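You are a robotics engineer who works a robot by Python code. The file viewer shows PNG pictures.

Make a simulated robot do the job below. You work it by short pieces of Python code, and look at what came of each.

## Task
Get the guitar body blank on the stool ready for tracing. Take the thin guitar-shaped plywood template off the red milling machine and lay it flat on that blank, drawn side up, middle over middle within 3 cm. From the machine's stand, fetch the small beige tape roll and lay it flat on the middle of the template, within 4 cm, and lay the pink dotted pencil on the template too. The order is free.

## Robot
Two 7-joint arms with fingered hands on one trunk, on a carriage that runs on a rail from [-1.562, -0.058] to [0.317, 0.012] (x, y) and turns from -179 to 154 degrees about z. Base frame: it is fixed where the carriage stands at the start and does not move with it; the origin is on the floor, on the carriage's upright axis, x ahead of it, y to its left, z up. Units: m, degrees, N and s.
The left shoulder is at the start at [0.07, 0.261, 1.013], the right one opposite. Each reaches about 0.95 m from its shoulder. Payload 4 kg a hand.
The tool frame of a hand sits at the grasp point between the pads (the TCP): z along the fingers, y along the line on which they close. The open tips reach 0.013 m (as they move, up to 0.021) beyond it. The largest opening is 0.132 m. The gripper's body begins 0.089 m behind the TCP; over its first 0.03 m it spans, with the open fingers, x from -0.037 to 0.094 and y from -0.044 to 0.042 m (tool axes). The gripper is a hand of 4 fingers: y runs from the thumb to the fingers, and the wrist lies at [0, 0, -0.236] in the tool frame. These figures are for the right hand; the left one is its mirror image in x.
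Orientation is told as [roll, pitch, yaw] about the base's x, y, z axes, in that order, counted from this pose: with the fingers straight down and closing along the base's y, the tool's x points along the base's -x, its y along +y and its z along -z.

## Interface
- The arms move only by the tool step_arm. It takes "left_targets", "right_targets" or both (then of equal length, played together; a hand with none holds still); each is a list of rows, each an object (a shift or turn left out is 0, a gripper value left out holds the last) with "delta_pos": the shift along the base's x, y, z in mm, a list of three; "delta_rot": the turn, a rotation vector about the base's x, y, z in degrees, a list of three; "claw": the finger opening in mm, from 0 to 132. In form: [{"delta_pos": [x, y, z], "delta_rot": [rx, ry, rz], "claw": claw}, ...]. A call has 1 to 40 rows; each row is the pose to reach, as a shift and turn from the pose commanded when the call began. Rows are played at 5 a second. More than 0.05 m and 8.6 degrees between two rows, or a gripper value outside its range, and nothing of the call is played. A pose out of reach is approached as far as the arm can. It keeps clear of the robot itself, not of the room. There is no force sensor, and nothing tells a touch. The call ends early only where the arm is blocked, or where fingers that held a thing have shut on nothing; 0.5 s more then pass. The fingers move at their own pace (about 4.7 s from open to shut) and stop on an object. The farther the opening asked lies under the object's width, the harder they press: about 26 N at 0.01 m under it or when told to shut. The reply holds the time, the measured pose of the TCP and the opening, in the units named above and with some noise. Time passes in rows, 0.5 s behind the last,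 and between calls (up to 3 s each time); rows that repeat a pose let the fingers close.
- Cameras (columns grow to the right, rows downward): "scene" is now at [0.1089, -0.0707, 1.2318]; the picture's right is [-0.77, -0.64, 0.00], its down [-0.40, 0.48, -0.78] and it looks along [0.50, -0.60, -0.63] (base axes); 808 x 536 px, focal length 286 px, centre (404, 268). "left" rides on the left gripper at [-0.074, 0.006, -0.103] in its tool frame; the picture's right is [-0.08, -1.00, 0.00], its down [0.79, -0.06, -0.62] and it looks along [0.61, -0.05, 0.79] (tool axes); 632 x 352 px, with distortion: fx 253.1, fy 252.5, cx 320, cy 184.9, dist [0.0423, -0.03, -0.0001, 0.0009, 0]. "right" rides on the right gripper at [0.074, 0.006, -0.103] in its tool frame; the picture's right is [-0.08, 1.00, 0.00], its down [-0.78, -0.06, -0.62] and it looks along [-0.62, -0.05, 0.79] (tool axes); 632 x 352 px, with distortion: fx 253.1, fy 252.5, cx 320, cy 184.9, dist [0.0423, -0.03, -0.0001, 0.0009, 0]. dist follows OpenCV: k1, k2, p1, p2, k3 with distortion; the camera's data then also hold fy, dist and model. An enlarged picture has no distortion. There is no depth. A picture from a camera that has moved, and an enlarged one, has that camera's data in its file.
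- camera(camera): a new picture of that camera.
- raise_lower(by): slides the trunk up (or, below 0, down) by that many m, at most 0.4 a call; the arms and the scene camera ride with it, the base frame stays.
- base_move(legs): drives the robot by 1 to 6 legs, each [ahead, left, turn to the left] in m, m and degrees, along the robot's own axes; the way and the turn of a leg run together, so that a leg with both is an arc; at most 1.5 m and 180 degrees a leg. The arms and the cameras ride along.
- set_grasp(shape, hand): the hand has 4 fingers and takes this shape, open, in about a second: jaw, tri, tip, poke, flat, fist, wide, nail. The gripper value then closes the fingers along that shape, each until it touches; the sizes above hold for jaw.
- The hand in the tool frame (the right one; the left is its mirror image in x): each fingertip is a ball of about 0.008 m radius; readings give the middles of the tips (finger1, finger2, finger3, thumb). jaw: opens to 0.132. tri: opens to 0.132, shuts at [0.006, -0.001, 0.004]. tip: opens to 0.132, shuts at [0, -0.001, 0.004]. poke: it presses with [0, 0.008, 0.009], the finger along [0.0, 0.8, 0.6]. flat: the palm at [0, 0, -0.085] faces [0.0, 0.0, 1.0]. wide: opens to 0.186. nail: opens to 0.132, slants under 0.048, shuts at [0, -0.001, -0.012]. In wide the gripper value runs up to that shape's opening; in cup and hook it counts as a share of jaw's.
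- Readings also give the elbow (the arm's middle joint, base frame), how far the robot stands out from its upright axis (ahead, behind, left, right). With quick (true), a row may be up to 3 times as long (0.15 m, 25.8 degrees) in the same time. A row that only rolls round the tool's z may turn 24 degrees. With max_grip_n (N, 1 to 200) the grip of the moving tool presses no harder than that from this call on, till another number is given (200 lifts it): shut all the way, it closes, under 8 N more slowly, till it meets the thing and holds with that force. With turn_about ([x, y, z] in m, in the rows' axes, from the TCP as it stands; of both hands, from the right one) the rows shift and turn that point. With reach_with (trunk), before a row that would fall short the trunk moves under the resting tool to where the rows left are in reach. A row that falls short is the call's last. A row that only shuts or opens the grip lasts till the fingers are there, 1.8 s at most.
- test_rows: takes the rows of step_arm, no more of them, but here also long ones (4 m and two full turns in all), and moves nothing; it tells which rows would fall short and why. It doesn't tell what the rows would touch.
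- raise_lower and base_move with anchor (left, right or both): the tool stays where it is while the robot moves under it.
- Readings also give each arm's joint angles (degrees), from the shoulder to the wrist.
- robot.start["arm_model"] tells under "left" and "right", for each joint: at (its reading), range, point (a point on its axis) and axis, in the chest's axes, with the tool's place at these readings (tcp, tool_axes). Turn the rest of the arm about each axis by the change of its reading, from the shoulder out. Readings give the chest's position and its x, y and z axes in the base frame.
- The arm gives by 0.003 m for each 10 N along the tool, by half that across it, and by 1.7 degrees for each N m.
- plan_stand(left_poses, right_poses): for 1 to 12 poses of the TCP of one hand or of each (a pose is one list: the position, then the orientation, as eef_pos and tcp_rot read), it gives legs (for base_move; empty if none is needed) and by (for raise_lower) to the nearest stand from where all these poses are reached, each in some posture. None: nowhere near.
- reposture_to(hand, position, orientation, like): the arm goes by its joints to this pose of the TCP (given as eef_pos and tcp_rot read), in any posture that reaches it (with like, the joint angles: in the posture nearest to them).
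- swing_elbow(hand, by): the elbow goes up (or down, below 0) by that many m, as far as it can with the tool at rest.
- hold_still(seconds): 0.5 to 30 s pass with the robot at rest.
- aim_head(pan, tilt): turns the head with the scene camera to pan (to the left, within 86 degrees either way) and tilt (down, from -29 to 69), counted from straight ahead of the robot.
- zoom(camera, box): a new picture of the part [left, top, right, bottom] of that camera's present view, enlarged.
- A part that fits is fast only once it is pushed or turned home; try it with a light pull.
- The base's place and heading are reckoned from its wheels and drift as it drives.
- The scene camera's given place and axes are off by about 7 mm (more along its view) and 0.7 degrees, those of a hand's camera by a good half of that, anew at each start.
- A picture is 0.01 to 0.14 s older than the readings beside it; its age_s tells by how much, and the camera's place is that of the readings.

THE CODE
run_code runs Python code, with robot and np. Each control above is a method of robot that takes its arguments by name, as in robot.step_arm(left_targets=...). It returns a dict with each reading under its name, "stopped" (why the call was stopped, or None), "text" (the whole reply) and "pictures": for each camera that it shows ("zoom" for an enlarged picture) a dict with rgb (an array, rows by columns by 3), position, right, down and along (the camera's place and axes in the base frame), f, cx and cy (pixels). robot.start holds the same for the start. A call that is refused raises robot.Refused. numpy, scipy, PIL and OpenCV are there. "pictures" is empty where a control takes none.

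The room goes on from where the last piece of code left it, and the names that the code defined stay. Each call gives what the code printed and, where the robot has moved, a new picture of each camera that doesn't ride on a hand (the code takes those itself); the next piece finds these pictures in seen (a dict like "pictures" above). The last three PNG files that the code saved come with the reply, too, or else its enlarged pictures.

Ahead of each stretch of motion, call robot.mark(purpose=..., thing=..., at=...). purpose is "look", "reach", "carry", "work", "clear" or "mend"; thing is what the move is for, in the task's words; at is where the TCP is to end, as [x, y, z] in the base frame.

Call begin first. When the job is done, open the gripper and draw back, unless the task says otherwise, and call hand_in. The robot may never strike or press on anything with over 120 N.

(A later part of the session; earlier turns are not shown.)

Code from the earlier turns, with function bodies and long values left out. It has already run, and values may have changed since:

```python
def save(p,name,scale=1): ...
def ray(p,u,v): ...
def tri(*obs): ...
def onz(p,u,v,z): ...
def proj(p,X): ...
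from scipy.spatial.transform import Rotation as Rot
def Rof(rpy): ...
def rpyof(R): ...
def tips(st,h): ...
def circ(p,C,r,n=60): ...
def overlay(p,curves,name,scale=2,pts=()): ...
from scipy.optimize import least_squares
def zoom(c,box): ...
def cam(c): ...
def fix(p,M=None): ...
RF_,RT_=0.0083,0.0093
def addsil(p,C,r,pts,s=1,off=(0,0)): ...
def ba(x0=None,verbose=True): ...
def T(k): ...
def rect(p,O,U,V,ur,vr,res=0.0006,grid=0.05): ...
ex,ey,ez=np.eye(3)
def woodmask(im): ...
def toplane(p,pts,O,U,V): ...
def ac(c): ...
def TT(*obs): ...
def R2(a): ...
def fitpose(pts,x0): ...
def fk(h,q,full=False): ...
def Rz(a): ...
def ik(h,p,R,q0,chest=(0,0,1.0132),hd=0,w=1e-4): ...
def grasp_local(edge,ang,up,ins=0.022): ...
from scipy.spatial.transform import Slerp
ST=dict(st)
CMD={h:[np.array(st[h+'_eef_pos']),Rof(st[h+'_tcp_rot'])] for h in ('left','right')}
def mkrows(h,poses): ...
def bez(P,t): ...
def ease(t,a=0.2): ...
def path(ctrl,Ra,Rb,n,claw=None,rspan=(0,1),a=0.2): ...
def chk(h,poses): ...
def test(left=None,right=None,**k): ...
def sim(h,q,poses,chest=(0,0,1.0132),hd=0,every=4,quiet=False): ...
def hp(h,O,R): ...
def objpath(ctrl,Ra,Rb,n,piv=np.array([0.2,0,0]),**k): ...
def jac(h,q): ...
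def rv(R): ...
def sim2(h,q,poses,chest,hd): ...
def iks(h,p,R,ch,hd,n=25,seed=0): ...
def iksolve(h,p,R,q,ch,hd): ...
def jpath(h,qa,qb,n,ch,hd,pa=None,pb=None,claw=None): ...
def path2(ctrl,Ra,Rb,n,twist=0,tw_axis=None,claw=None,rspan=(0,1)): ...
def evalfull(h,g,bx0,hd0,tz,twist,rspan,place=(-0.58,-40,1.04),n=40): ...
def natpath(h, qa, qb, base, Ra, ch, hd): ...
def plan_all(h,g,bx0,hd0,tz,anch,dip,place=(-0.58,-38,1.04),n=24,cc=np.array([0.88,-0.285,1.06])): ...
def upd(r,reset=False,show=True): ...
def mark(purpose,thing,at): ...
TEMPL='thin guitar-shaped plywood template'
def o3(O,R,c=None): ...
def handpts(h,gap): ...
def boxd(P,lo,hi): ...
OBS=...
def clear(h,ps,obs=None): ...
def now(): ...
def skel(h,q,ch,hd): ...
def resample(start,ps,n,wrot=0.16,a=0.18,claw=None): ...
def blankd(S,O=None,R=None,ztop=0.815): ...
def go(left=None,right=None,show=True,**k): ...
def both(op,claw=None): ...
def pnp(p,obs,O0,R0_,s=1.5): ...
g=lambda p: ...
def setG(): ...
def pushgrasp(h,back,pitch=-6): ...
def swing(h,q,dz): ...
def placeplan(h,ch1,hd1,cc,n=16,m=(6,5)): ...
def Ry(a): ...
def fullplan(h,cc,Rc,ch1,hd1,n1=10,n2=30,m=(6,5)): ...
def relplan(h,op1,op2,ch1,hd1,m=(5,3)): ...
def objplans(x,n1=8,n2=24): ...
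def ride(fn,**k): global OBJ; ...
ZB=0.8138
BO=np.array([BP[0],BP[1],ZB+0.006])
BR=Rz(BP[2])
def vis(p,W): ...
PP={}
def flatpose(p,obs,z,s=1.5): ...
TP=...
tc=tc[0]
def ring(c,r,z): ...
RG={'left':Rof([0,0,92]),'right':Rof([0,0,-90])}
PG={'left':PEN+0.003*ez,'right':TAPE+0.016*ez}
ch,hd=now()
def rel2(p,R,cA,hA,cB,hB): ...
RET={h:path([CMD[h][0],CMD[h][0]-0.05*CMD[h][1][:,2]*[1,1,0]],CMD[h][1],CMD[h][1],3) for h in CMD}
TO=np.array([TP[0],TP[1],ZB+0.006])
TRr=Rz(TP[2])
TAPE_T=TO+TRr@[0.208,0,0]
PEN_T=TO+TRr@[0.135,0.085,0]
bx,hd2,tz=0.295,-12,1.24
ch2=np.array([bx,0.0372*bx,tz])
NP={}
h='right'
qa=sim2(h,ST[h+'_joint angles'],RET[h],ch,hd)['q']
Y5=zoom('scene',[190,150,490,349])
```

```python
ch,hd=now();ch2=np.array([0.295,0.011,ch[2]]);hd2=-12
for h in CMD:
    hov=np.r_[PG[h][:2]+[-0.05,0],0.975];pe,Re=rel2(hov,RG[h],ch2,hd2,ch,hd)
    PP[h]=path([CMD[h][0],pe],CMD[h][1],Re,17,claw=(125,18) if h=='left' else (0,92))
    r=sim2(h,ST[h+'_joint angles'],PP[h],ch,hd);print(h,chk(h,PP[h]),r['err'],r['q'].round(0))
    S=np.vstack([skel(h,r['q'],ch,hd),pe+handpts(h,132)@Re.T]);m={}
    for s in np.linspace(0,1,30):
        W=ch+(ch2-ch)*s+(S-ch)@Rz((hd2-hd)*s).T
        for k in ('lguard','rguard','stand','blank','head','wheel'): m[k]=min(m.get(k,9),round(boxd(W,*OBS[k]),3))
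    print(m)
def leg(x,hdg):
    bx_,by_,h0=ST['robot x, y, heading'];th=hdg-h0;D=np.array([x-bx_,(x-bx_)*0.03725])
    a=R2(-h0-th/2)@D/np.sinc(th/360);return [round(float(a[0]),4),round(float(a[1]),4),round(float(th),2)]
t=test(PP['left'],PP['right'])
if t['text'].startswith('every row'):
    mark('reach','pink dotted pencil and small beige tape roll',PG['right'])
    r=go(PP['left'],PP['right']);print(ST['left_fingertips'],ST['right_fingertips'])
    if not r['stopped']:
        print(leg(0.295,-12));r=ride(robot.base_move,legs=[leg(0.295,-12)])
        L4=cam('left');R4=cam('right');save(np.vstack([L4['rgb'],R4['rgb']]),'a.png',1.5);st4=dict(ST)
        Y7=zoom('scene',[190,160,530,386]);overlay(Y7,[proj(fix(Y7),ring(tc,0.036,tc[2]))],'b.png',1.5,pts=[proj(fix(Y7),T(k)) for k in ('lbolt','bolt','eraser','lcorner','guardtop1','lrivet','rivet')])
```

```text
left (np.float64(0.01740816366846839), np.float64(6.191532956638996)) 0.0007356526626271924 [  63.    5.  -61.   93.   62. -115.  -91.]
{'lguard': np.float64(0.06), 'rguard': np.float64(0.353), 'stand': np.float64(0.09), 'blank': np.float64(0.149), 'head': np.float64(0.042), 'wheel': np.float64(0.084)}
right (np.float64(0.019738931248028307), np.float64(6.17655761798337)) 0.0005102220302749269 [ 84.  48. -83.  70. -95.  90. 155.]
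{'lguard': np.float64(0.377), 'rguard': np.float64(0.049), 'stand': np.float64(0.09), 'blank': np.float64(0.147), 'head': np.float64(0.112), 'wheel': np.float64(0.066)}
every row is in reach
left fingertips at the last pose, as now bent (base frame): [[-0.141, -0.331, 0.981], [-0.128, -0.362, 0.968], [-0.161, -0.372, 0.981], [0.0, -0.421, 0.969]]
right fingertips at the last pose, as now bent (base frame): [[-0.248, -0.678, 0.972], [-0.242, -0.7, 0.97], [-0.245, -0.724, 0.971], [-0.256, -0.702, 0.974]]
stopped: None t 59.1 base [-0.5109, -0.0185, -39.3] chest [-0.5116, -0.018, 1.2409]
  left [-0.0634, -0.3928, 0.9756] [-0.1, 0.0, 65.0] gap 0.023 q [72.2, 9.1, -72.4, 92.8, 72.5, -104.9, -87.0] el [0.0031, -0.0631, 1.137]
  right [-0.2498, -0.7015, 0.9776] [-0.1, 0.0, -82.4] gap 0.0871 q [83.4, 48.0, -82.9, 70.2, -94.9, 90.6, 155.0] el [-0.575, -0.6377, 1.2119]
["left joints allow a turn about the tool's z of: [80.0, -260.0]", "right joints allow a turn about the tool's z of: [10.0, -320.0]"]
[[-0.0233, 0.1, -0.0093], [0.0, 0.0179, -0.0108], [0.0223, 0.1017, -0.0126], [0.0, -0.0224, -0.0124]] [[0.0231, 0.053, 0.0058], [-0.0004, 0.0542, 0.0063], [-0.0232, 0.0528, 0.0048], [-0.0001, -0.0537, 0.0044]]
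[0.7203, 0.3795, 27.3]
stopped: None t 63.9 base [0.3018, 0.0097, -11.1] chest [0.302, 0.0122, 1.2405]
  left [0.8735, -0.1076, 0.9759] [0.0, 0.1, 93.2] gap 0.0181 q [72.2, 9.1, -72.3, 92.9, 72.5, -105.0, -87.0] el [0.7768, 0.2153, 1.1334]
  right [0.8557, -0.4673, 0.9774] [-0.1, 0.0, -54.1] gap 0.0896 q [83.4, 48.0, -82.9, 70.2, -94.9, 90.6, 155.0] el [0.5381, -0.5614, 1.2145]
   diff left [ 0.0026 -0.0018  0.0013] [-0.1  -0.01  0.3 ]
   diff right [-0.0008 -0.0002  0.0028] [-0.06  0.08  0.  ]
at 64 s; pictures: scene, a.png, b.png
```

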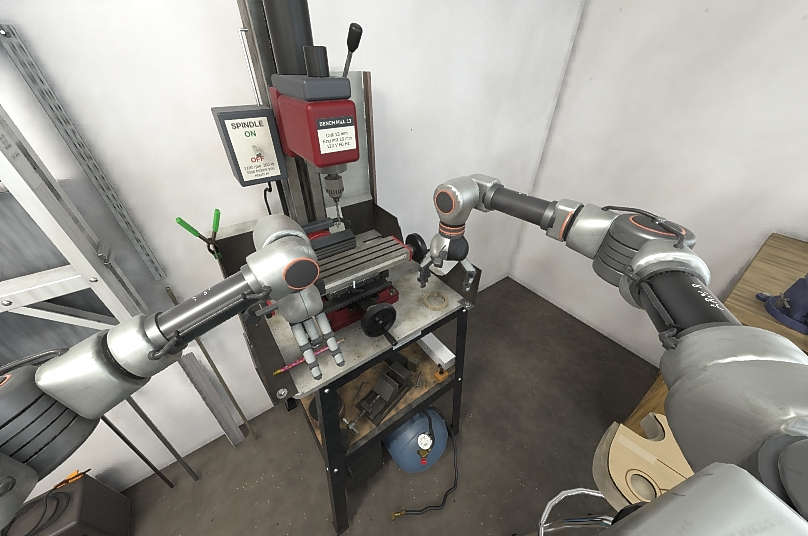

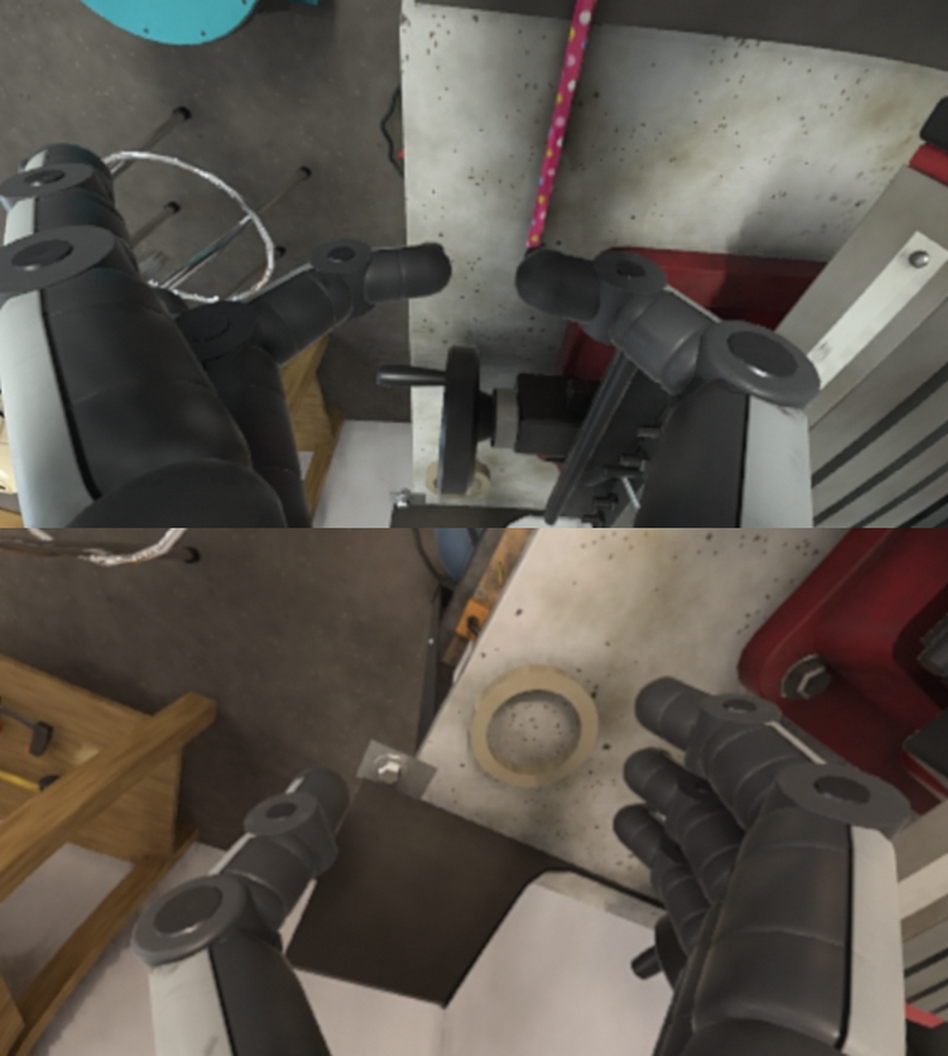

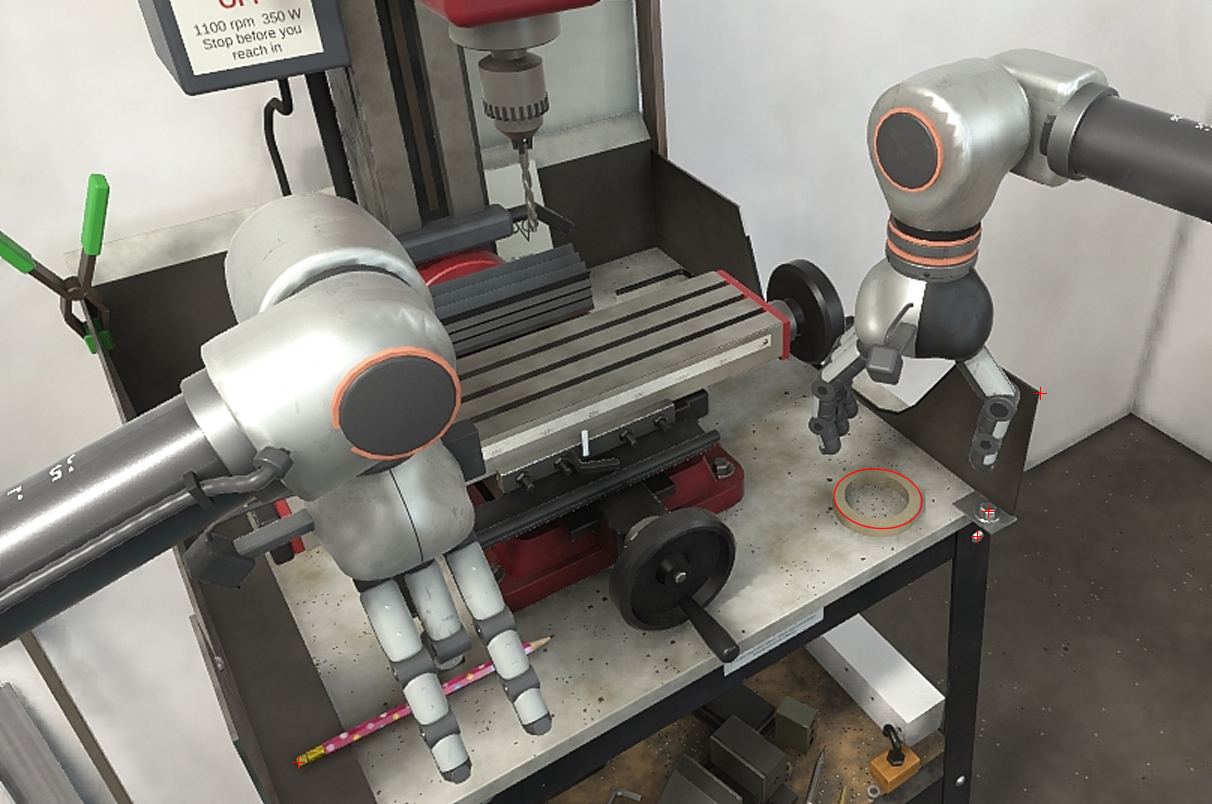

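```python
Lp=zoom('left',[240,0,480,215]);Ln=zoom('left',[265,150,385,217]);Yp=zoom('scene',[265,325,365,391]);Rt=zoom('right',[230,80,430,191]);Yt=zoom('scene',[410,270,490,323])
save(np.vstack([g(Ln),Rt['rgb']]),'a.png',2);save(Yp,'b.png',1.5)
Lp=zoom('left',[260,0,480,175]);save(Lp,'c.png',2)
print(ST['left_fingertips'],ST['right_fingertips'])
```

```text
[[-0.0235, 0.1034, -0.012], [0.0001, 0.0173, -0.0111], [0.0231, 0.1022, -0.0113], [0.0001, -0.0195, -0.0111]] [[0.0232, 0.0543, 0.0054], [-0.0004, 0.0542, 0.0063], [-0.023, 0.0544, 0.0049], [0.0002, -0.055, 0.0035]]
at 64 s; pictures: a.png, b.png, c.png
```

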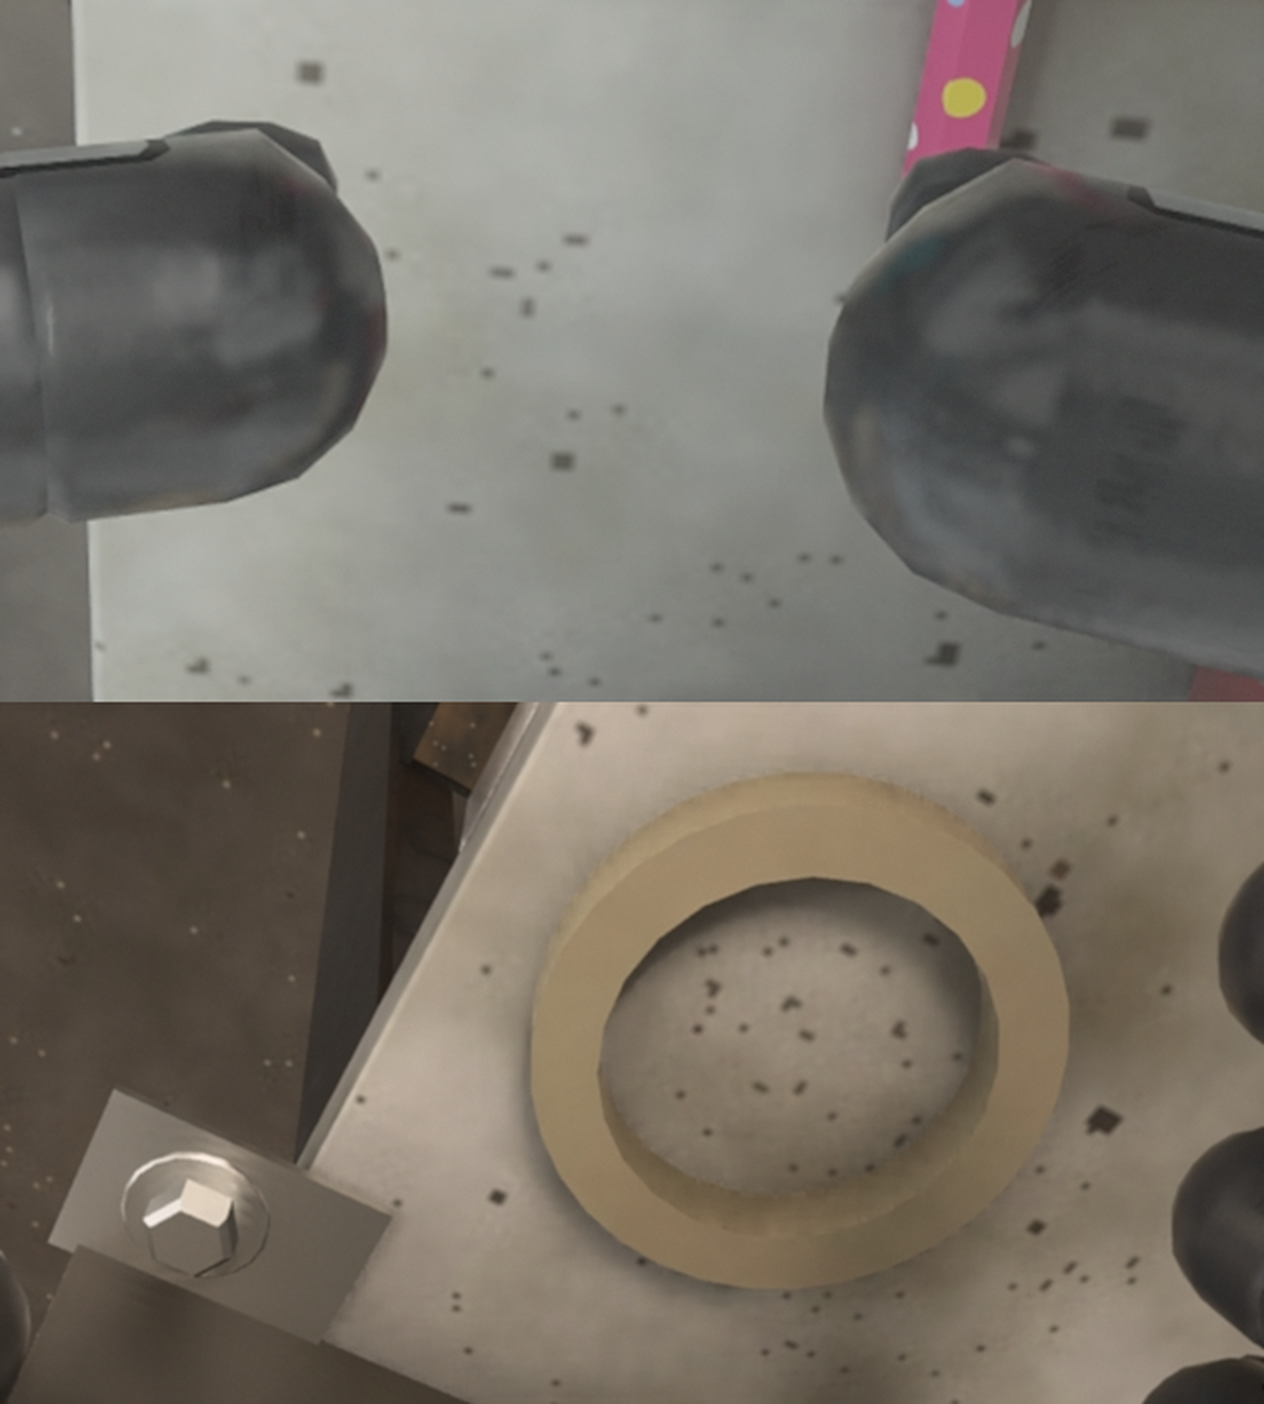

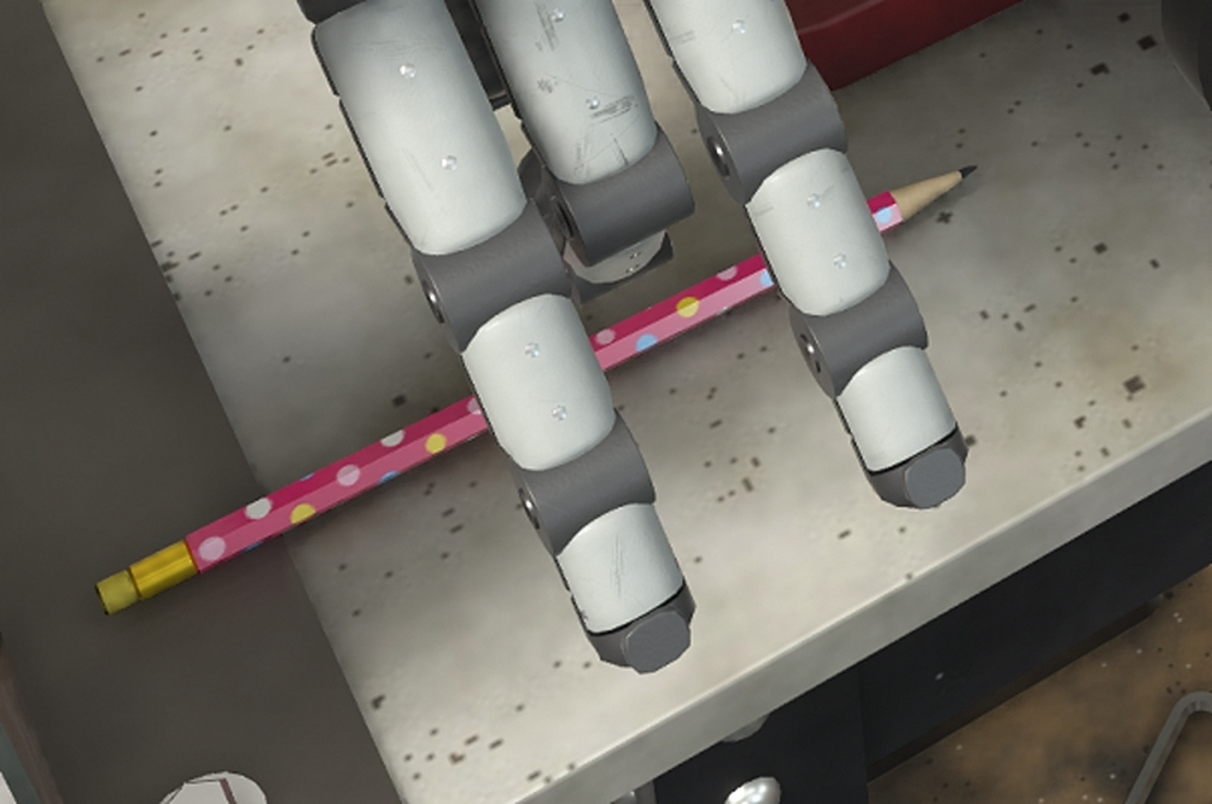

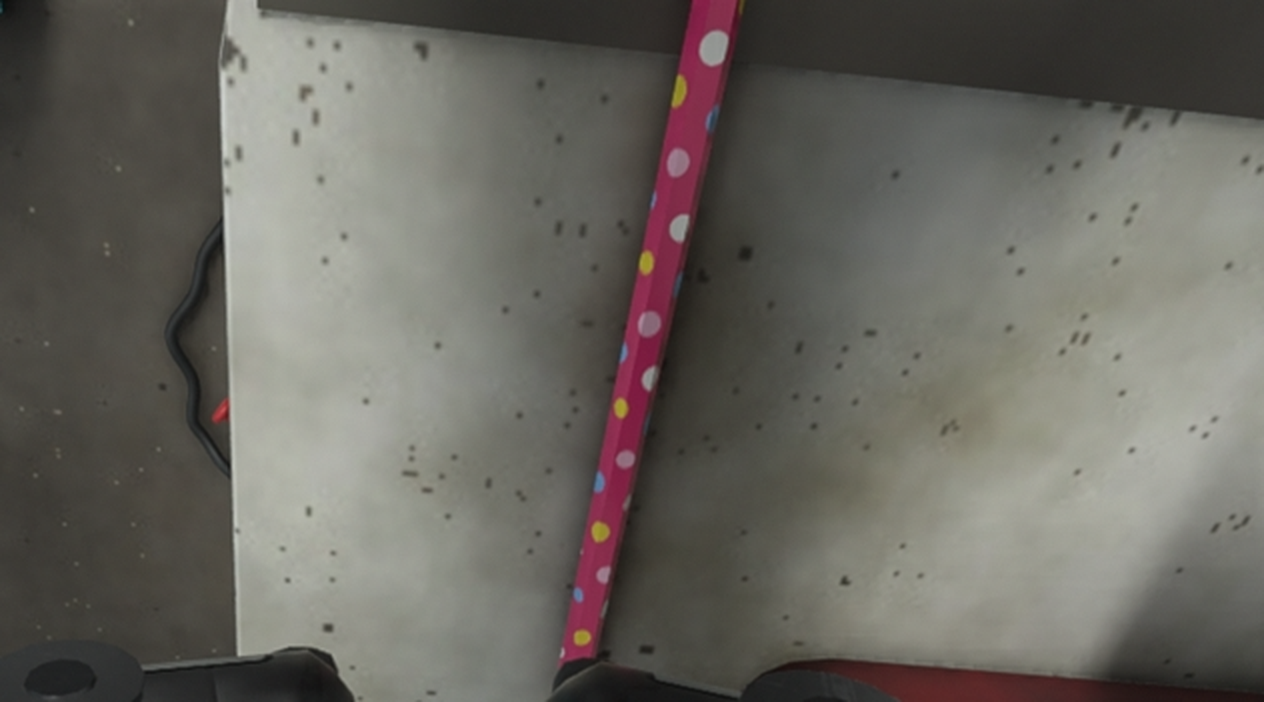

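```python
sp={'s1':((399,401),(745,254)),'s2':((377,702),(421,49)),'s3':((945,217),(646,650)),'s4':((1134,384),(328,628)),'s5':((287,359),(895,175)),'s6':((498,587),(559,228)),
'white':((258,508),(713,48)),'pink':((347,475),(678,162)),'yel':((435,443),(646,262)),'pink2':((605,337),(625,459)),'yel2':((687,307),(600,531))}
for k,(a,b) in sp.items(): print(k,*TT((Yp,a[0]/1.5,a[1]/1.5),(Lp,b[0]/2,b[1]/2)))
im=Lp['rgb'].astype(int)
for v in (10,65,100,150,215,250,280,310):
    row=im[v];m=np.where((row[:,0]-row[:,1]>35)&(np.arange(len(row))>200)&(np.arange(len(row))<400))[0]
    a,b=onz(fix(Lp),m.min(),v+.5,0.8745),onz(fix(Lp),m.max()+1,v+.5,0.8745);print(v,(a+b)/2,np.linalg.norm(a-b))
print('ends',onz(fix(Yp),102/1.5,599/1.5,0.8755),onz(fix(Yp),976/1.5,168/1.5,0.873))
def fitring(p,pts,z,s):
    W=np.array([onz(fix(p),u/s,v/s,z)[:2] for u,v in pts]);r=least_squares(lambda x:np.linalg.norm(W-x[:2],axis=1)-x[2],[*W.mean(0),0.03]);return r.x,np.abs(r.fun).max()
inner=[(815,877),(720,902),(655,943),(618,995),(598,1070),(610,1140),(660,1200),(780,1236),(880,1212),(960,1150),(999,1050),(985,975),(925,912)]
for z in (0.880,0.882,0.884): print(z,fitring(Rt,[(u,v-702) for u,v in inner],z,2))
overlay(Yt,[proj(fix(Yt),ring(tc,0.036,tc[2])),proj(fix(Yt),ring(tc,0.027,tc[2]))],'a.png',1.5,pts=[proj(fix(Yt),onz(fix(Rt),u/2,(v-702)/2,0.870)) for u,v in ((497,1197),(1103,1120),(1037,1227),(585,733),(986,797),(486,970))])
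tl_=tips(ST,'left');overlay(Ln,[circ(fix(Ln),tl_[1],RF_),circ(fix(Ln),tl_[3],RT_)],'b.png',2)
pL=np.array(ST['left_eef_pos']);RL=Rof(ST['left_tcp_rot'])
for u,v in ((322,140),(275,123),(912,165),(968,149)):
    o,d=ray(fix(Ln),u/2,v/2);o=(o-pL)@RL;d=d@RL;print([o+d*(x-o[0])/d[0] for x in (-0.002,-0.005)])
```

```text
s1 [ 0.9266 -0.0773  0.8692] [0.0004 0.0004]
s2 [ 0.8639 -0.0539  0.8688] [0.0005 0.0005]
s3 [ 0.9482 -0.1966  0.8188] [0.0017 0.0017]
s4 [ 0.8593 -0.1967  0.8437] [0.0114 0.0114]
s5 [ 0.9486 -0.0615  0.8696] [0.0003 0.0003]
s6 [ 0.8953 -0.082   0.8424] [0.001 0.001]
white [ 0.9095 -0.0472  0.8784] [0.0005 0.0005]
pink [ 0.9087 -0.0634  0.8771] [0.0005 0.0005]
yel [ 0.9077 -0.0798  0.8757] [0.0004 0.0004]
pink2 [ 0.9126 -0.1157  0.8768] [0.0003 0.0003]
yel2 [ 0.9114 -0.1322  0.8758] [0.0004 0.0004]
10 [ 0.9094 -0.0444  0.8745] 0.007901599732914513
65 [ 0.9096 -0.0596  0.8745] 0.007017713949072843
100 [ 0.9106 -0.0701  0.8745] 0.006935988591796794
150 [ 0.9108 -0.0867  0.8745] 0.008065709265034684
215 [ 0.9117 -0.1113  0.8745] 0.007128631605601109
250 [ 0.9122 -0.1263  0.8745] 0.007036552547140297
280 [ 0.9129 -0.1402  0.8745] 0.008180850261438374
310 [ 0.9137 -0.1552  0.8745] 0.0076266102758910425
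ends [ 0.9082 -0.0171  0.8755] [ 0.914 -0.196  0.873]
0.88 (array([ 0.8947, -0.4768,  0.0269]), np.float64(0.0003949928205630622))
0.882 (array([ 0.8939, -0.4761,  0.0266]), np.float64(0.00039096186270104125))
0.884 (array([ 0.8931, -0.4754,  0.0263]), np.float64(0.00038693090483095036))
[array([-0.002 ,  0.0116,  0.0028]), array([-0.005 ,  0.0112, -0.0017])]
[array([-0.002 ,  0.0138,  0.0039]), array([-0.005 ,  0.0134, -0.0007])]
[array([-0.002 , -0.0154,  0.004 ]), array([-0.005 , -0.0145, -0.0006])]
[array([-0.002 , -0.0181,  0.0057]), array([-0.005 , -0.0171,  0.001 ])]
at 64 s; pictures: a.png, b.png
```

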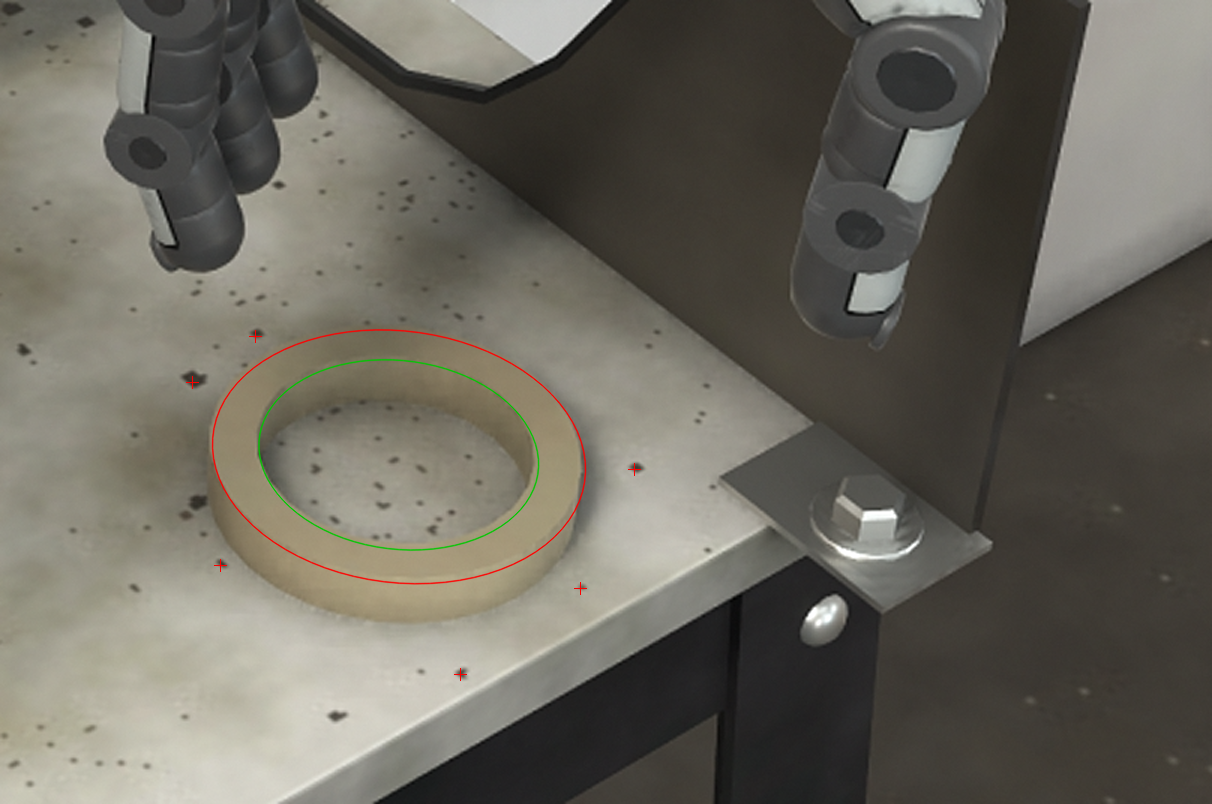

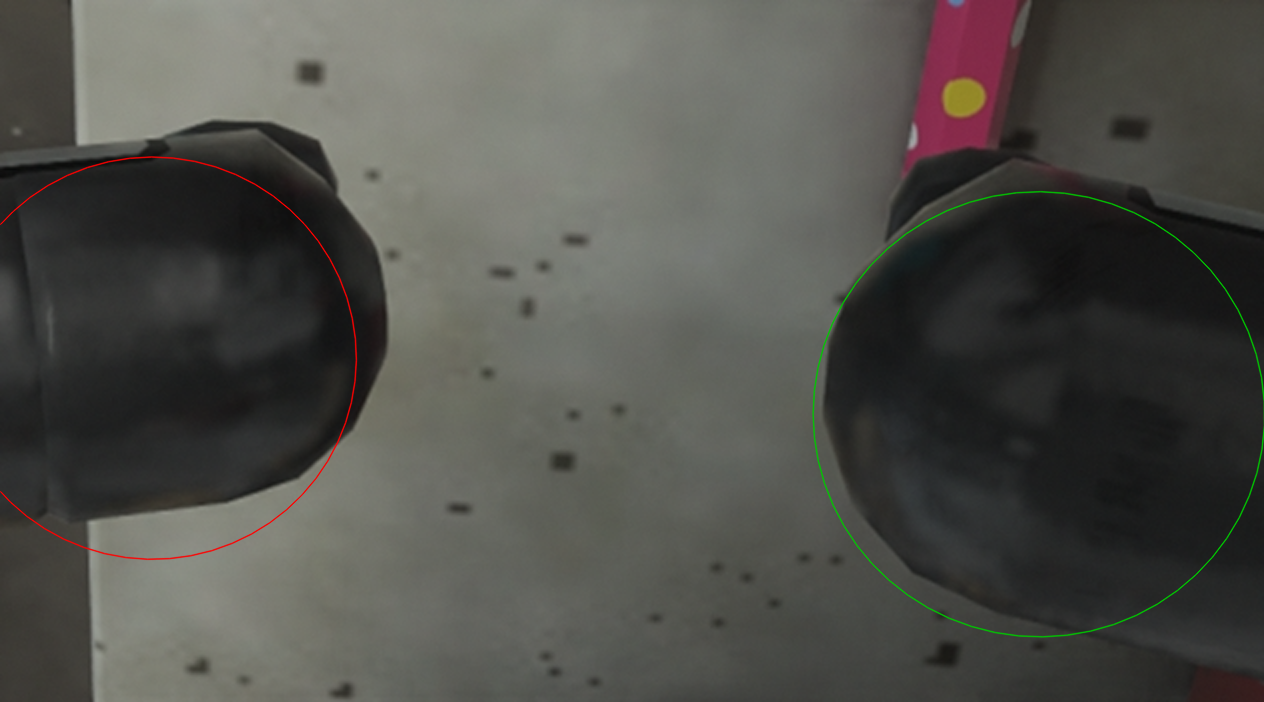

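```python
ZS=0.8695
def campose(p,h):
    R=Rof(ST[h+'_tcp_rot']);return p['position']-R@np.array([-0.074 if h=='left' else 0.074,0.006,-0.103])
print([campose(p,'left') for p in (L4,Ln,Lp)],[campose(p,'right') for p in (R4,Rt)])
for h in CMD: CMD[h]=[0.25*CMD[h][0]+0.75*np.array(ST[h+'_eef_pos']),Rof(ST[h+'_tcp_rot'])]
RG={'left':Rof([0,0,92]),'right':Rof([0,0,-55])}
PG={'left':np.array([0.9108,-0.112,ZS-0.0005]),'right':np.array([0.8938,-0.4758,ZS+0.0153])}
ch,hd=now()
for h in CMD:
    e=PG[h]+0.013*ez;PP[h]=path([CMD[h][0],e+0.05*ez,e],CMD[h][1],RG[h],8,a=0.3)
    r=sim2(h,ST[h+'_joint angles'],PP[h],ch,hd);print(h,chk(h,PP[h]),r['q'].round(0),clear(h,[(p[0],p[1],18 if h=='left' else 90) for p in PP[h]])[0])
t=test(PP['left'],PP['right'])
if t['text'].startswith('every row'):
    mark('reach','pink dotted pencil and small beige tape roll',PG['right'])
    r=go(PP['left'],PP['right']);print(ST['left_fingertips'],ST['right_fingertips'])
    Ln=zoom('left',[250,95,400,205]);Rt=zoom('right',[170,60,500,244]);save(np.vstack([g(Ln),g(Rt)]),'a.png',1.5)
    Y7=zoom('scene',[220,220,500,406]);save(Y7,'b.png',1.5)
```

```text
[array([ 0.8749, -0.1068,  0.9752]), array([ 0.8749, -0.1068,  0.9752]), array([ 0.8749, -0.1068,  0.9752])] [array([ 0.855 , -0.4669,  0.9767]), array([ 0.855 , -0.4669,  0.9767])]
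left (np.float64(0.018454626887171668), np.float64(0.21502844751705794)) [ 68.   6. -78.  79.  66. -95. -97.] {'lguard': 0.006, 'rguard': 0.401, 'stand': 0.0, 'blank': 0.541, 'head': 0.028, 'wheel': 0.081, 'handle': 0.131}
right (np.float64(0.01632013733739708), np.float64(0.16170328576435675)) [ 78.  41. -84.  55. -97.  83. 149.] {'lguard': 0.369, 'rguard': 0.02, 'stand': 0.013, 'blank': 0.405, 'head': 0.084, 'wheel': 0.043, 'handle': 0.116}
every row is in reach
left fingertips at the last pose, as now bent (base frame): [[0.808, -0.093, 0.894], [0.894, -0.113, 0.893], [0.81, -0.139, 0.893], [0.93, -0.111, 0.894]]
right fingertips at the last pose, as now bent (base frame): [[0.924, -0.426, 0.894], [0.937, -0.445, 0.893], [0.951, -0.464, 0.894], [0.848, -0.507, 0.894]]
stopped: None t 65.9 base [0.3019, 0.0097, -11.1] chest [0.3025, 0.0126, 1.2412]
  left [0.912, -0.1125, 0.8815] [-0.2, -0.1, 92.2] gap 0.0181 q [69.4, 6.9, -80.5, 79.2, 68.5, -92.7, -96.6] el [0.7674, 0.2001, 1.1125]
  right [0.8946, -0.4767, 0.8981] [-0.1, -0.1, -55.2] gap 0.0896 q [77.5, 40.8, -83.7, 55.9, -96.9, 83.0, 149.0] el [0.5702, -0.5317, 1.1814]
["left joints allow a turn about the tool's z of: [70.0, -300.0]", "right joints allow a turn about the tool's z of: [20.0, -320.0]"]
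[[-0.0235, 0.1034, -0.012], [0.0001, 0.0173, -0.0111], [0.0231, 0.1022, -0.0113], [0.0001, -0.0195, -0.0111]] [[0.0232, 0.0543, 0.0054], [-0.0004, 0.0542, 0.0063], [-0.023, 0.0544, 0.0049], [0.0002, -0.055, 0.0035]]
at 66 s; pictures: scene, a.png, b.png
```

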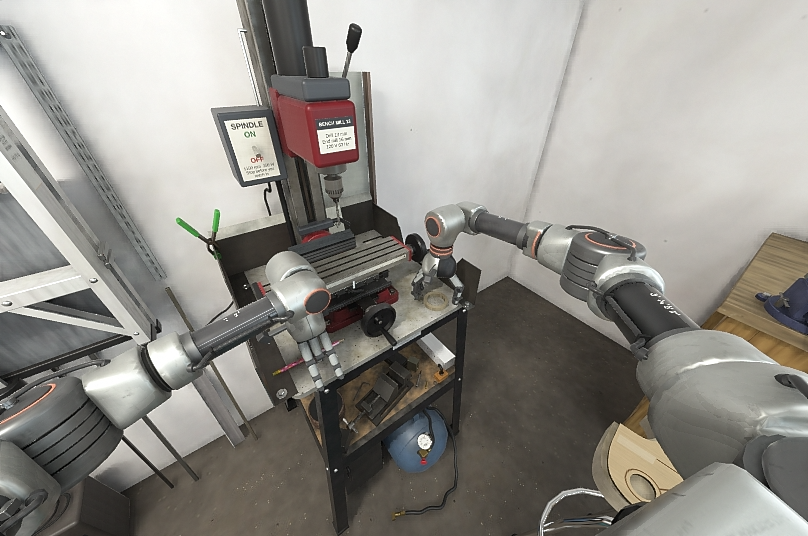

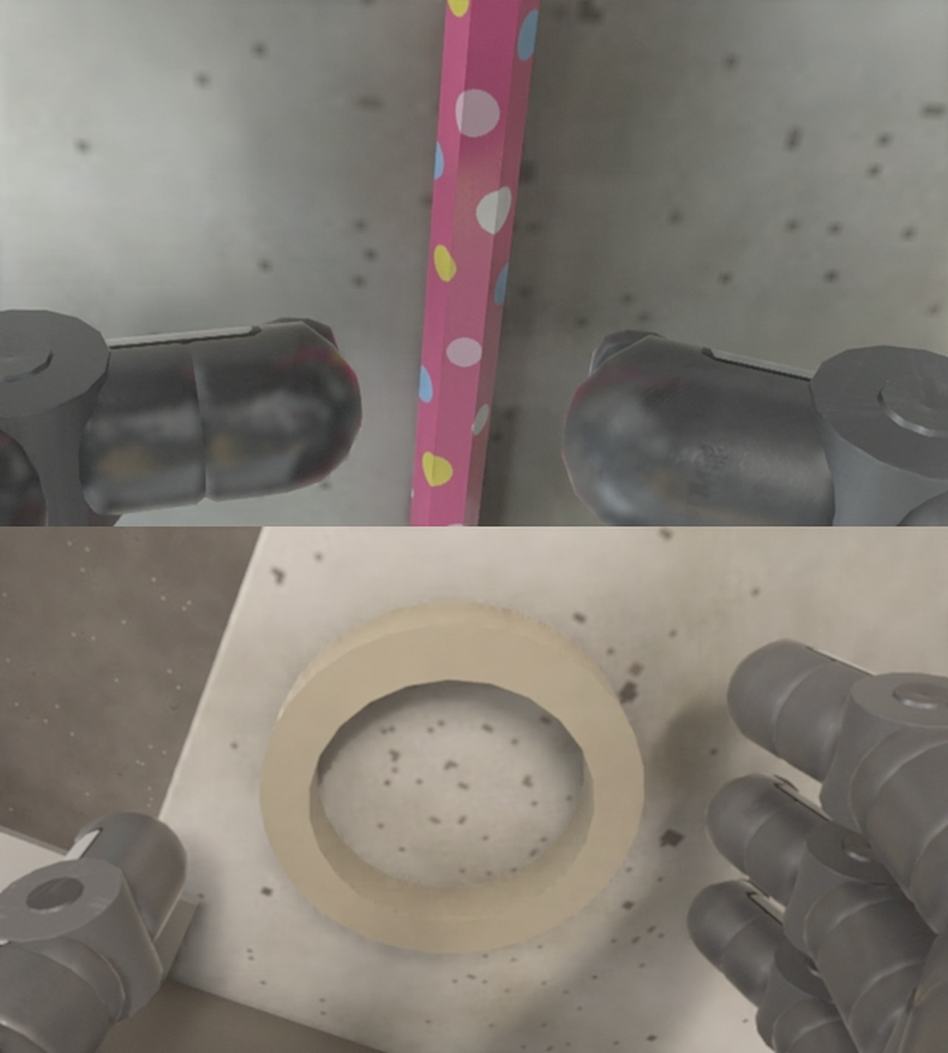

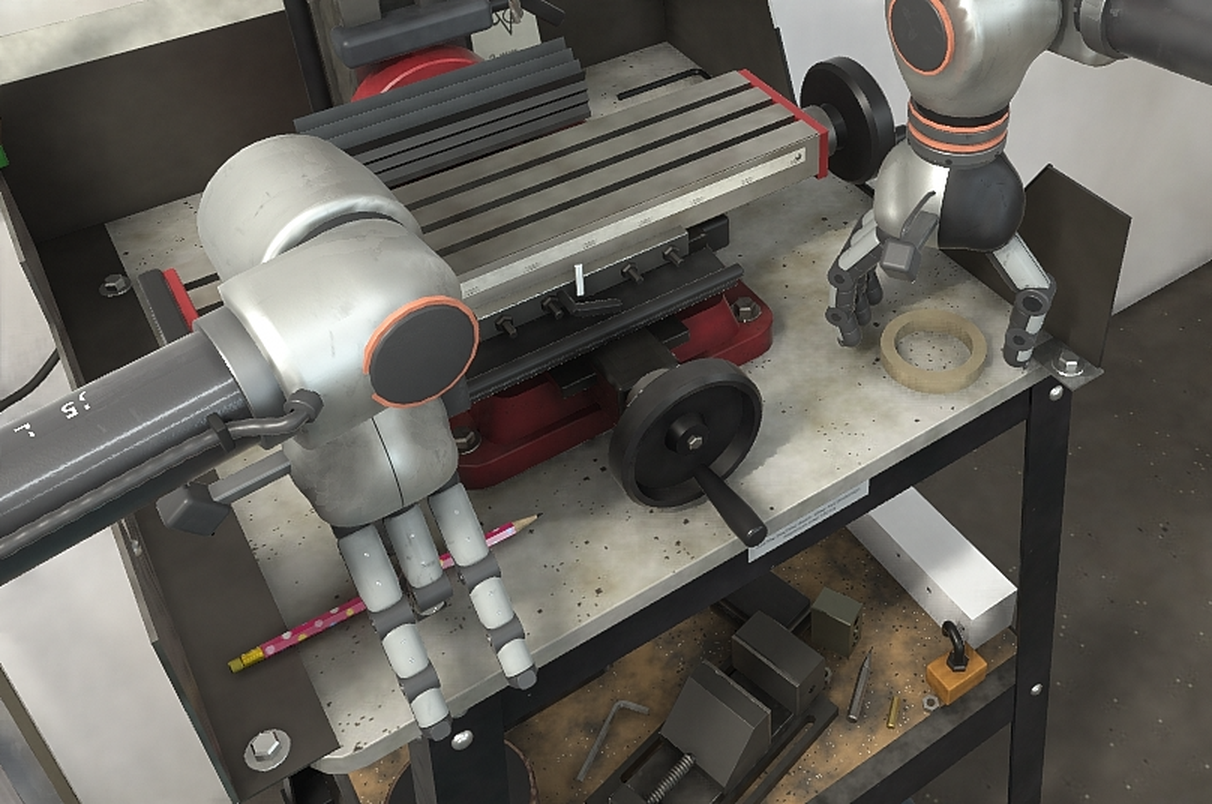

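```python
def intool(p,h,W):
    R=Rof(ST[h+'_tcp_rot']);return (W-campose(p,h))@R
for a,b in (((83,146),(437,345)),((259,49),(537,294)),((202,79),(505,310)),((731,62),(771,305)),((831,276),(814,426)),((265,265),(519,415)),((477,113),(649,323)),((464,352),(625,459))):
    X_,e=TT((Ln,a[0]/1.5,a[1]/1.5),(Lp,b[0]/2,b[1]/2));print(X_,e,intool(Ln,'left',X_))
for (u1,u2,v) in ((444,540,5),(428,511,250),(420,494,370),(411,479,520)):
    print(intool(Ln,'left',(onz(fix(Ln),u1/1.5,v/1.5,0.874)+onz(fix(Ln),u2/1.5,v/1.5,0.874))/2))
for a,b in (((672,838),(1103,1120)),((266,891),(497,1197)),((579,618),(986,797)),((628,905),(1037,1227)),((234,745),(486,970)),((450,765),(791,1003))):
    X_,e=TT((Rt,a[0]/1.5,(a[1]-526.5)/1.5),(Yt,*proj(fix(Yt),onz(fix(Rt),a[0]/1.5,(a[1]-526.5)/1.5,0.87))));print(a,(proj(fix(Yt),X_)*1.5).round(1))
for a,b in (((672,838),(194,380)),((266,891),(636,467)),((579,618),(222,565)),((628,905),(257,334)),((234,745),(461,674))):
    X_,e=TT((Rt,a[0]/1.5,(a[1]-526.5)/1.5),(Yt,b[0]/1.5,b[1]/1.5));print(X_,e,intool(Rt,'right',X_))
c,e=fitring(Rt,[(u,v-526.5) for u,v in [(452,680),(380,697),(335,731),(310,790),(322,850),(370,900),(450,920),(540,893),(585,840),(593,785),(565,722),(515,691)]],0.882,1.5);print(c,e,intool(Rt,'right',np.r_[c[:2],0.882]))
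print(campose(Ln,'left'),campose(Rt,'right'))
```

```text
[ 0.8728 -0.1004  0.8721] [0.0001 0.0001] [-0.0138  0.0385  0.0114]
[ 0.8898 -0.0885  0.8729] [0.0001 0.0001] [-0.025   0.0211  0.0106]
[ 0.8845 -0.0922  0.8724] [0.0002 0.0002] [-0.0215  0.0266  0.0111]
[ 0.933  -0.0847  0.873 ] [0.0002 0.0002] [-0.0271 -0.0222  0.0107]
[ 0.9492 -0.106   0.8724] [0.0002 0.0002] [-0.0053 -0.0377  0.0113]
[ 0.8907 -0.1116  0.8723] [0.0001 0.0001] [-0.0019  0.0211  0.0112]
[ 0.9098 -0.0889  0.8807] [0. 0.] [-0.0238  0.0011  0.0029]
[ 0.9118 -0.1146  0.8802] [0.0001 0.0001] [0.0019 0.0001 0.0034]
[-0.0311  0.0003  0.0096]
[-0.0064  0.0003  0.0096]
[0.0085 0.0004 0.0096]
[0.0304 0.0002 0.0095]
(672, 838) [191.4 376.4]
(266, 891) [634.2 465.5]
(579, 618) [219.8 560.2]
(628, 905) [255.2 331.1]
(234, 745) [579.2 584.2]
(450, 765) [380.9 502.4]
[ 0.9437 -0.4654  0.868 ] [0.0004 0.0004] [-0.0196  0.0485  0.0308]
[ 0.8737 -0.5224  0.8691] [0.0001 0.0001] [-0.0264 -0.0415  0.0299]
[ 0.8979 -0.4379  0.868 ] [0.0003 0.0003] [0.0292 0.0265 0.0308]
[ 0.9489 -0.4858  0.8666] [0.0003 0.0003] [-0.0392  0.0412  0.0322]
[ 0.856  -0.4776  0.8643] [0.0142 0.0142] [ 0.0205 -0.0306  0.0345]
[ 0.8949 -0.4765  0.0266] 0.0003470139820662167 [-0.0009  0.0021  0.0168]
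[ 0.9118 -0.1127  0.8836] [ 0.8928 -0.4769  0.8988]
at 66 s; pictures: none, as the robot has not moved
```

```python
dl={'left':CMD['left'][1]@[0,0.0012,0.0136],'right':CMD['right'][1]@[-0.0007,0.002,0.0138]}
for h in CMD:
    p0,Ra=CMD[h];PP[h]=[(p0+0.65*dl[h],Ra,None),(p0+dl[h],Ra,None),(p0+dl[h],Ra,0)]
mark('reach','pink dotted pencil and small beige tape roll',PP['right'][-1][0])
r=go(PP['left'],PP['right'],max_grip_n=5);print(ST['left_fingertips'],ST['right_fingertips'])
Ln=zoom('left',[250,95,400,205]);Rt=zoom('right',[170,60,500,244]);save(np.vstack([g(Ln),g(Rt)]),'a.png',1.5)
Y7=zoom('scene',[260,250,480,396]);save(Y7,'b.png',1.5)
```

```text
stopped: None t 69.1 base [0.3019, 0.0097, -11.1] chest [0.3024, 0.0127, 1.2412]
  left [0.9093, -0.1129, 0.8685] [-0.1, -0.1, 92.2] gap 0.0012 q [68.4, 6.7, -81.1, 78.6, 67.7, -91.7, -96.8] el [0.7674, 0.1994, 1.1082]
  right [0.8957, -0.4747, 0.8851] [-0.1, -0.1, -55.2] gap 0.0599 q [76.4, 39.8, -83.8, 54.3, -97.1, 81.8, 148.5] el [0.5737, -0.5254, 1.1724]
["left joints allow a turn about the tool's z of: [70.0, -290.0]", "right joints allow a turn about the tool's z of: [20.0, -320.0]"]
[[-0.0236, 0.0867, -0.0006], [0.0001, 0.0067, -0.0103], [0.0229, 0.0894, -0.0012], [-0.0001, -0.012, -0.013]] [[0.0233, 0.0314, 0.0045], [0.0009, 0.0401, 0.0056], [-0.023, 0.0331, 0.005], [-0.0004, -0.0424, 0.0026]]
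at 69 s; pictures: scene, a.png, b.png
```

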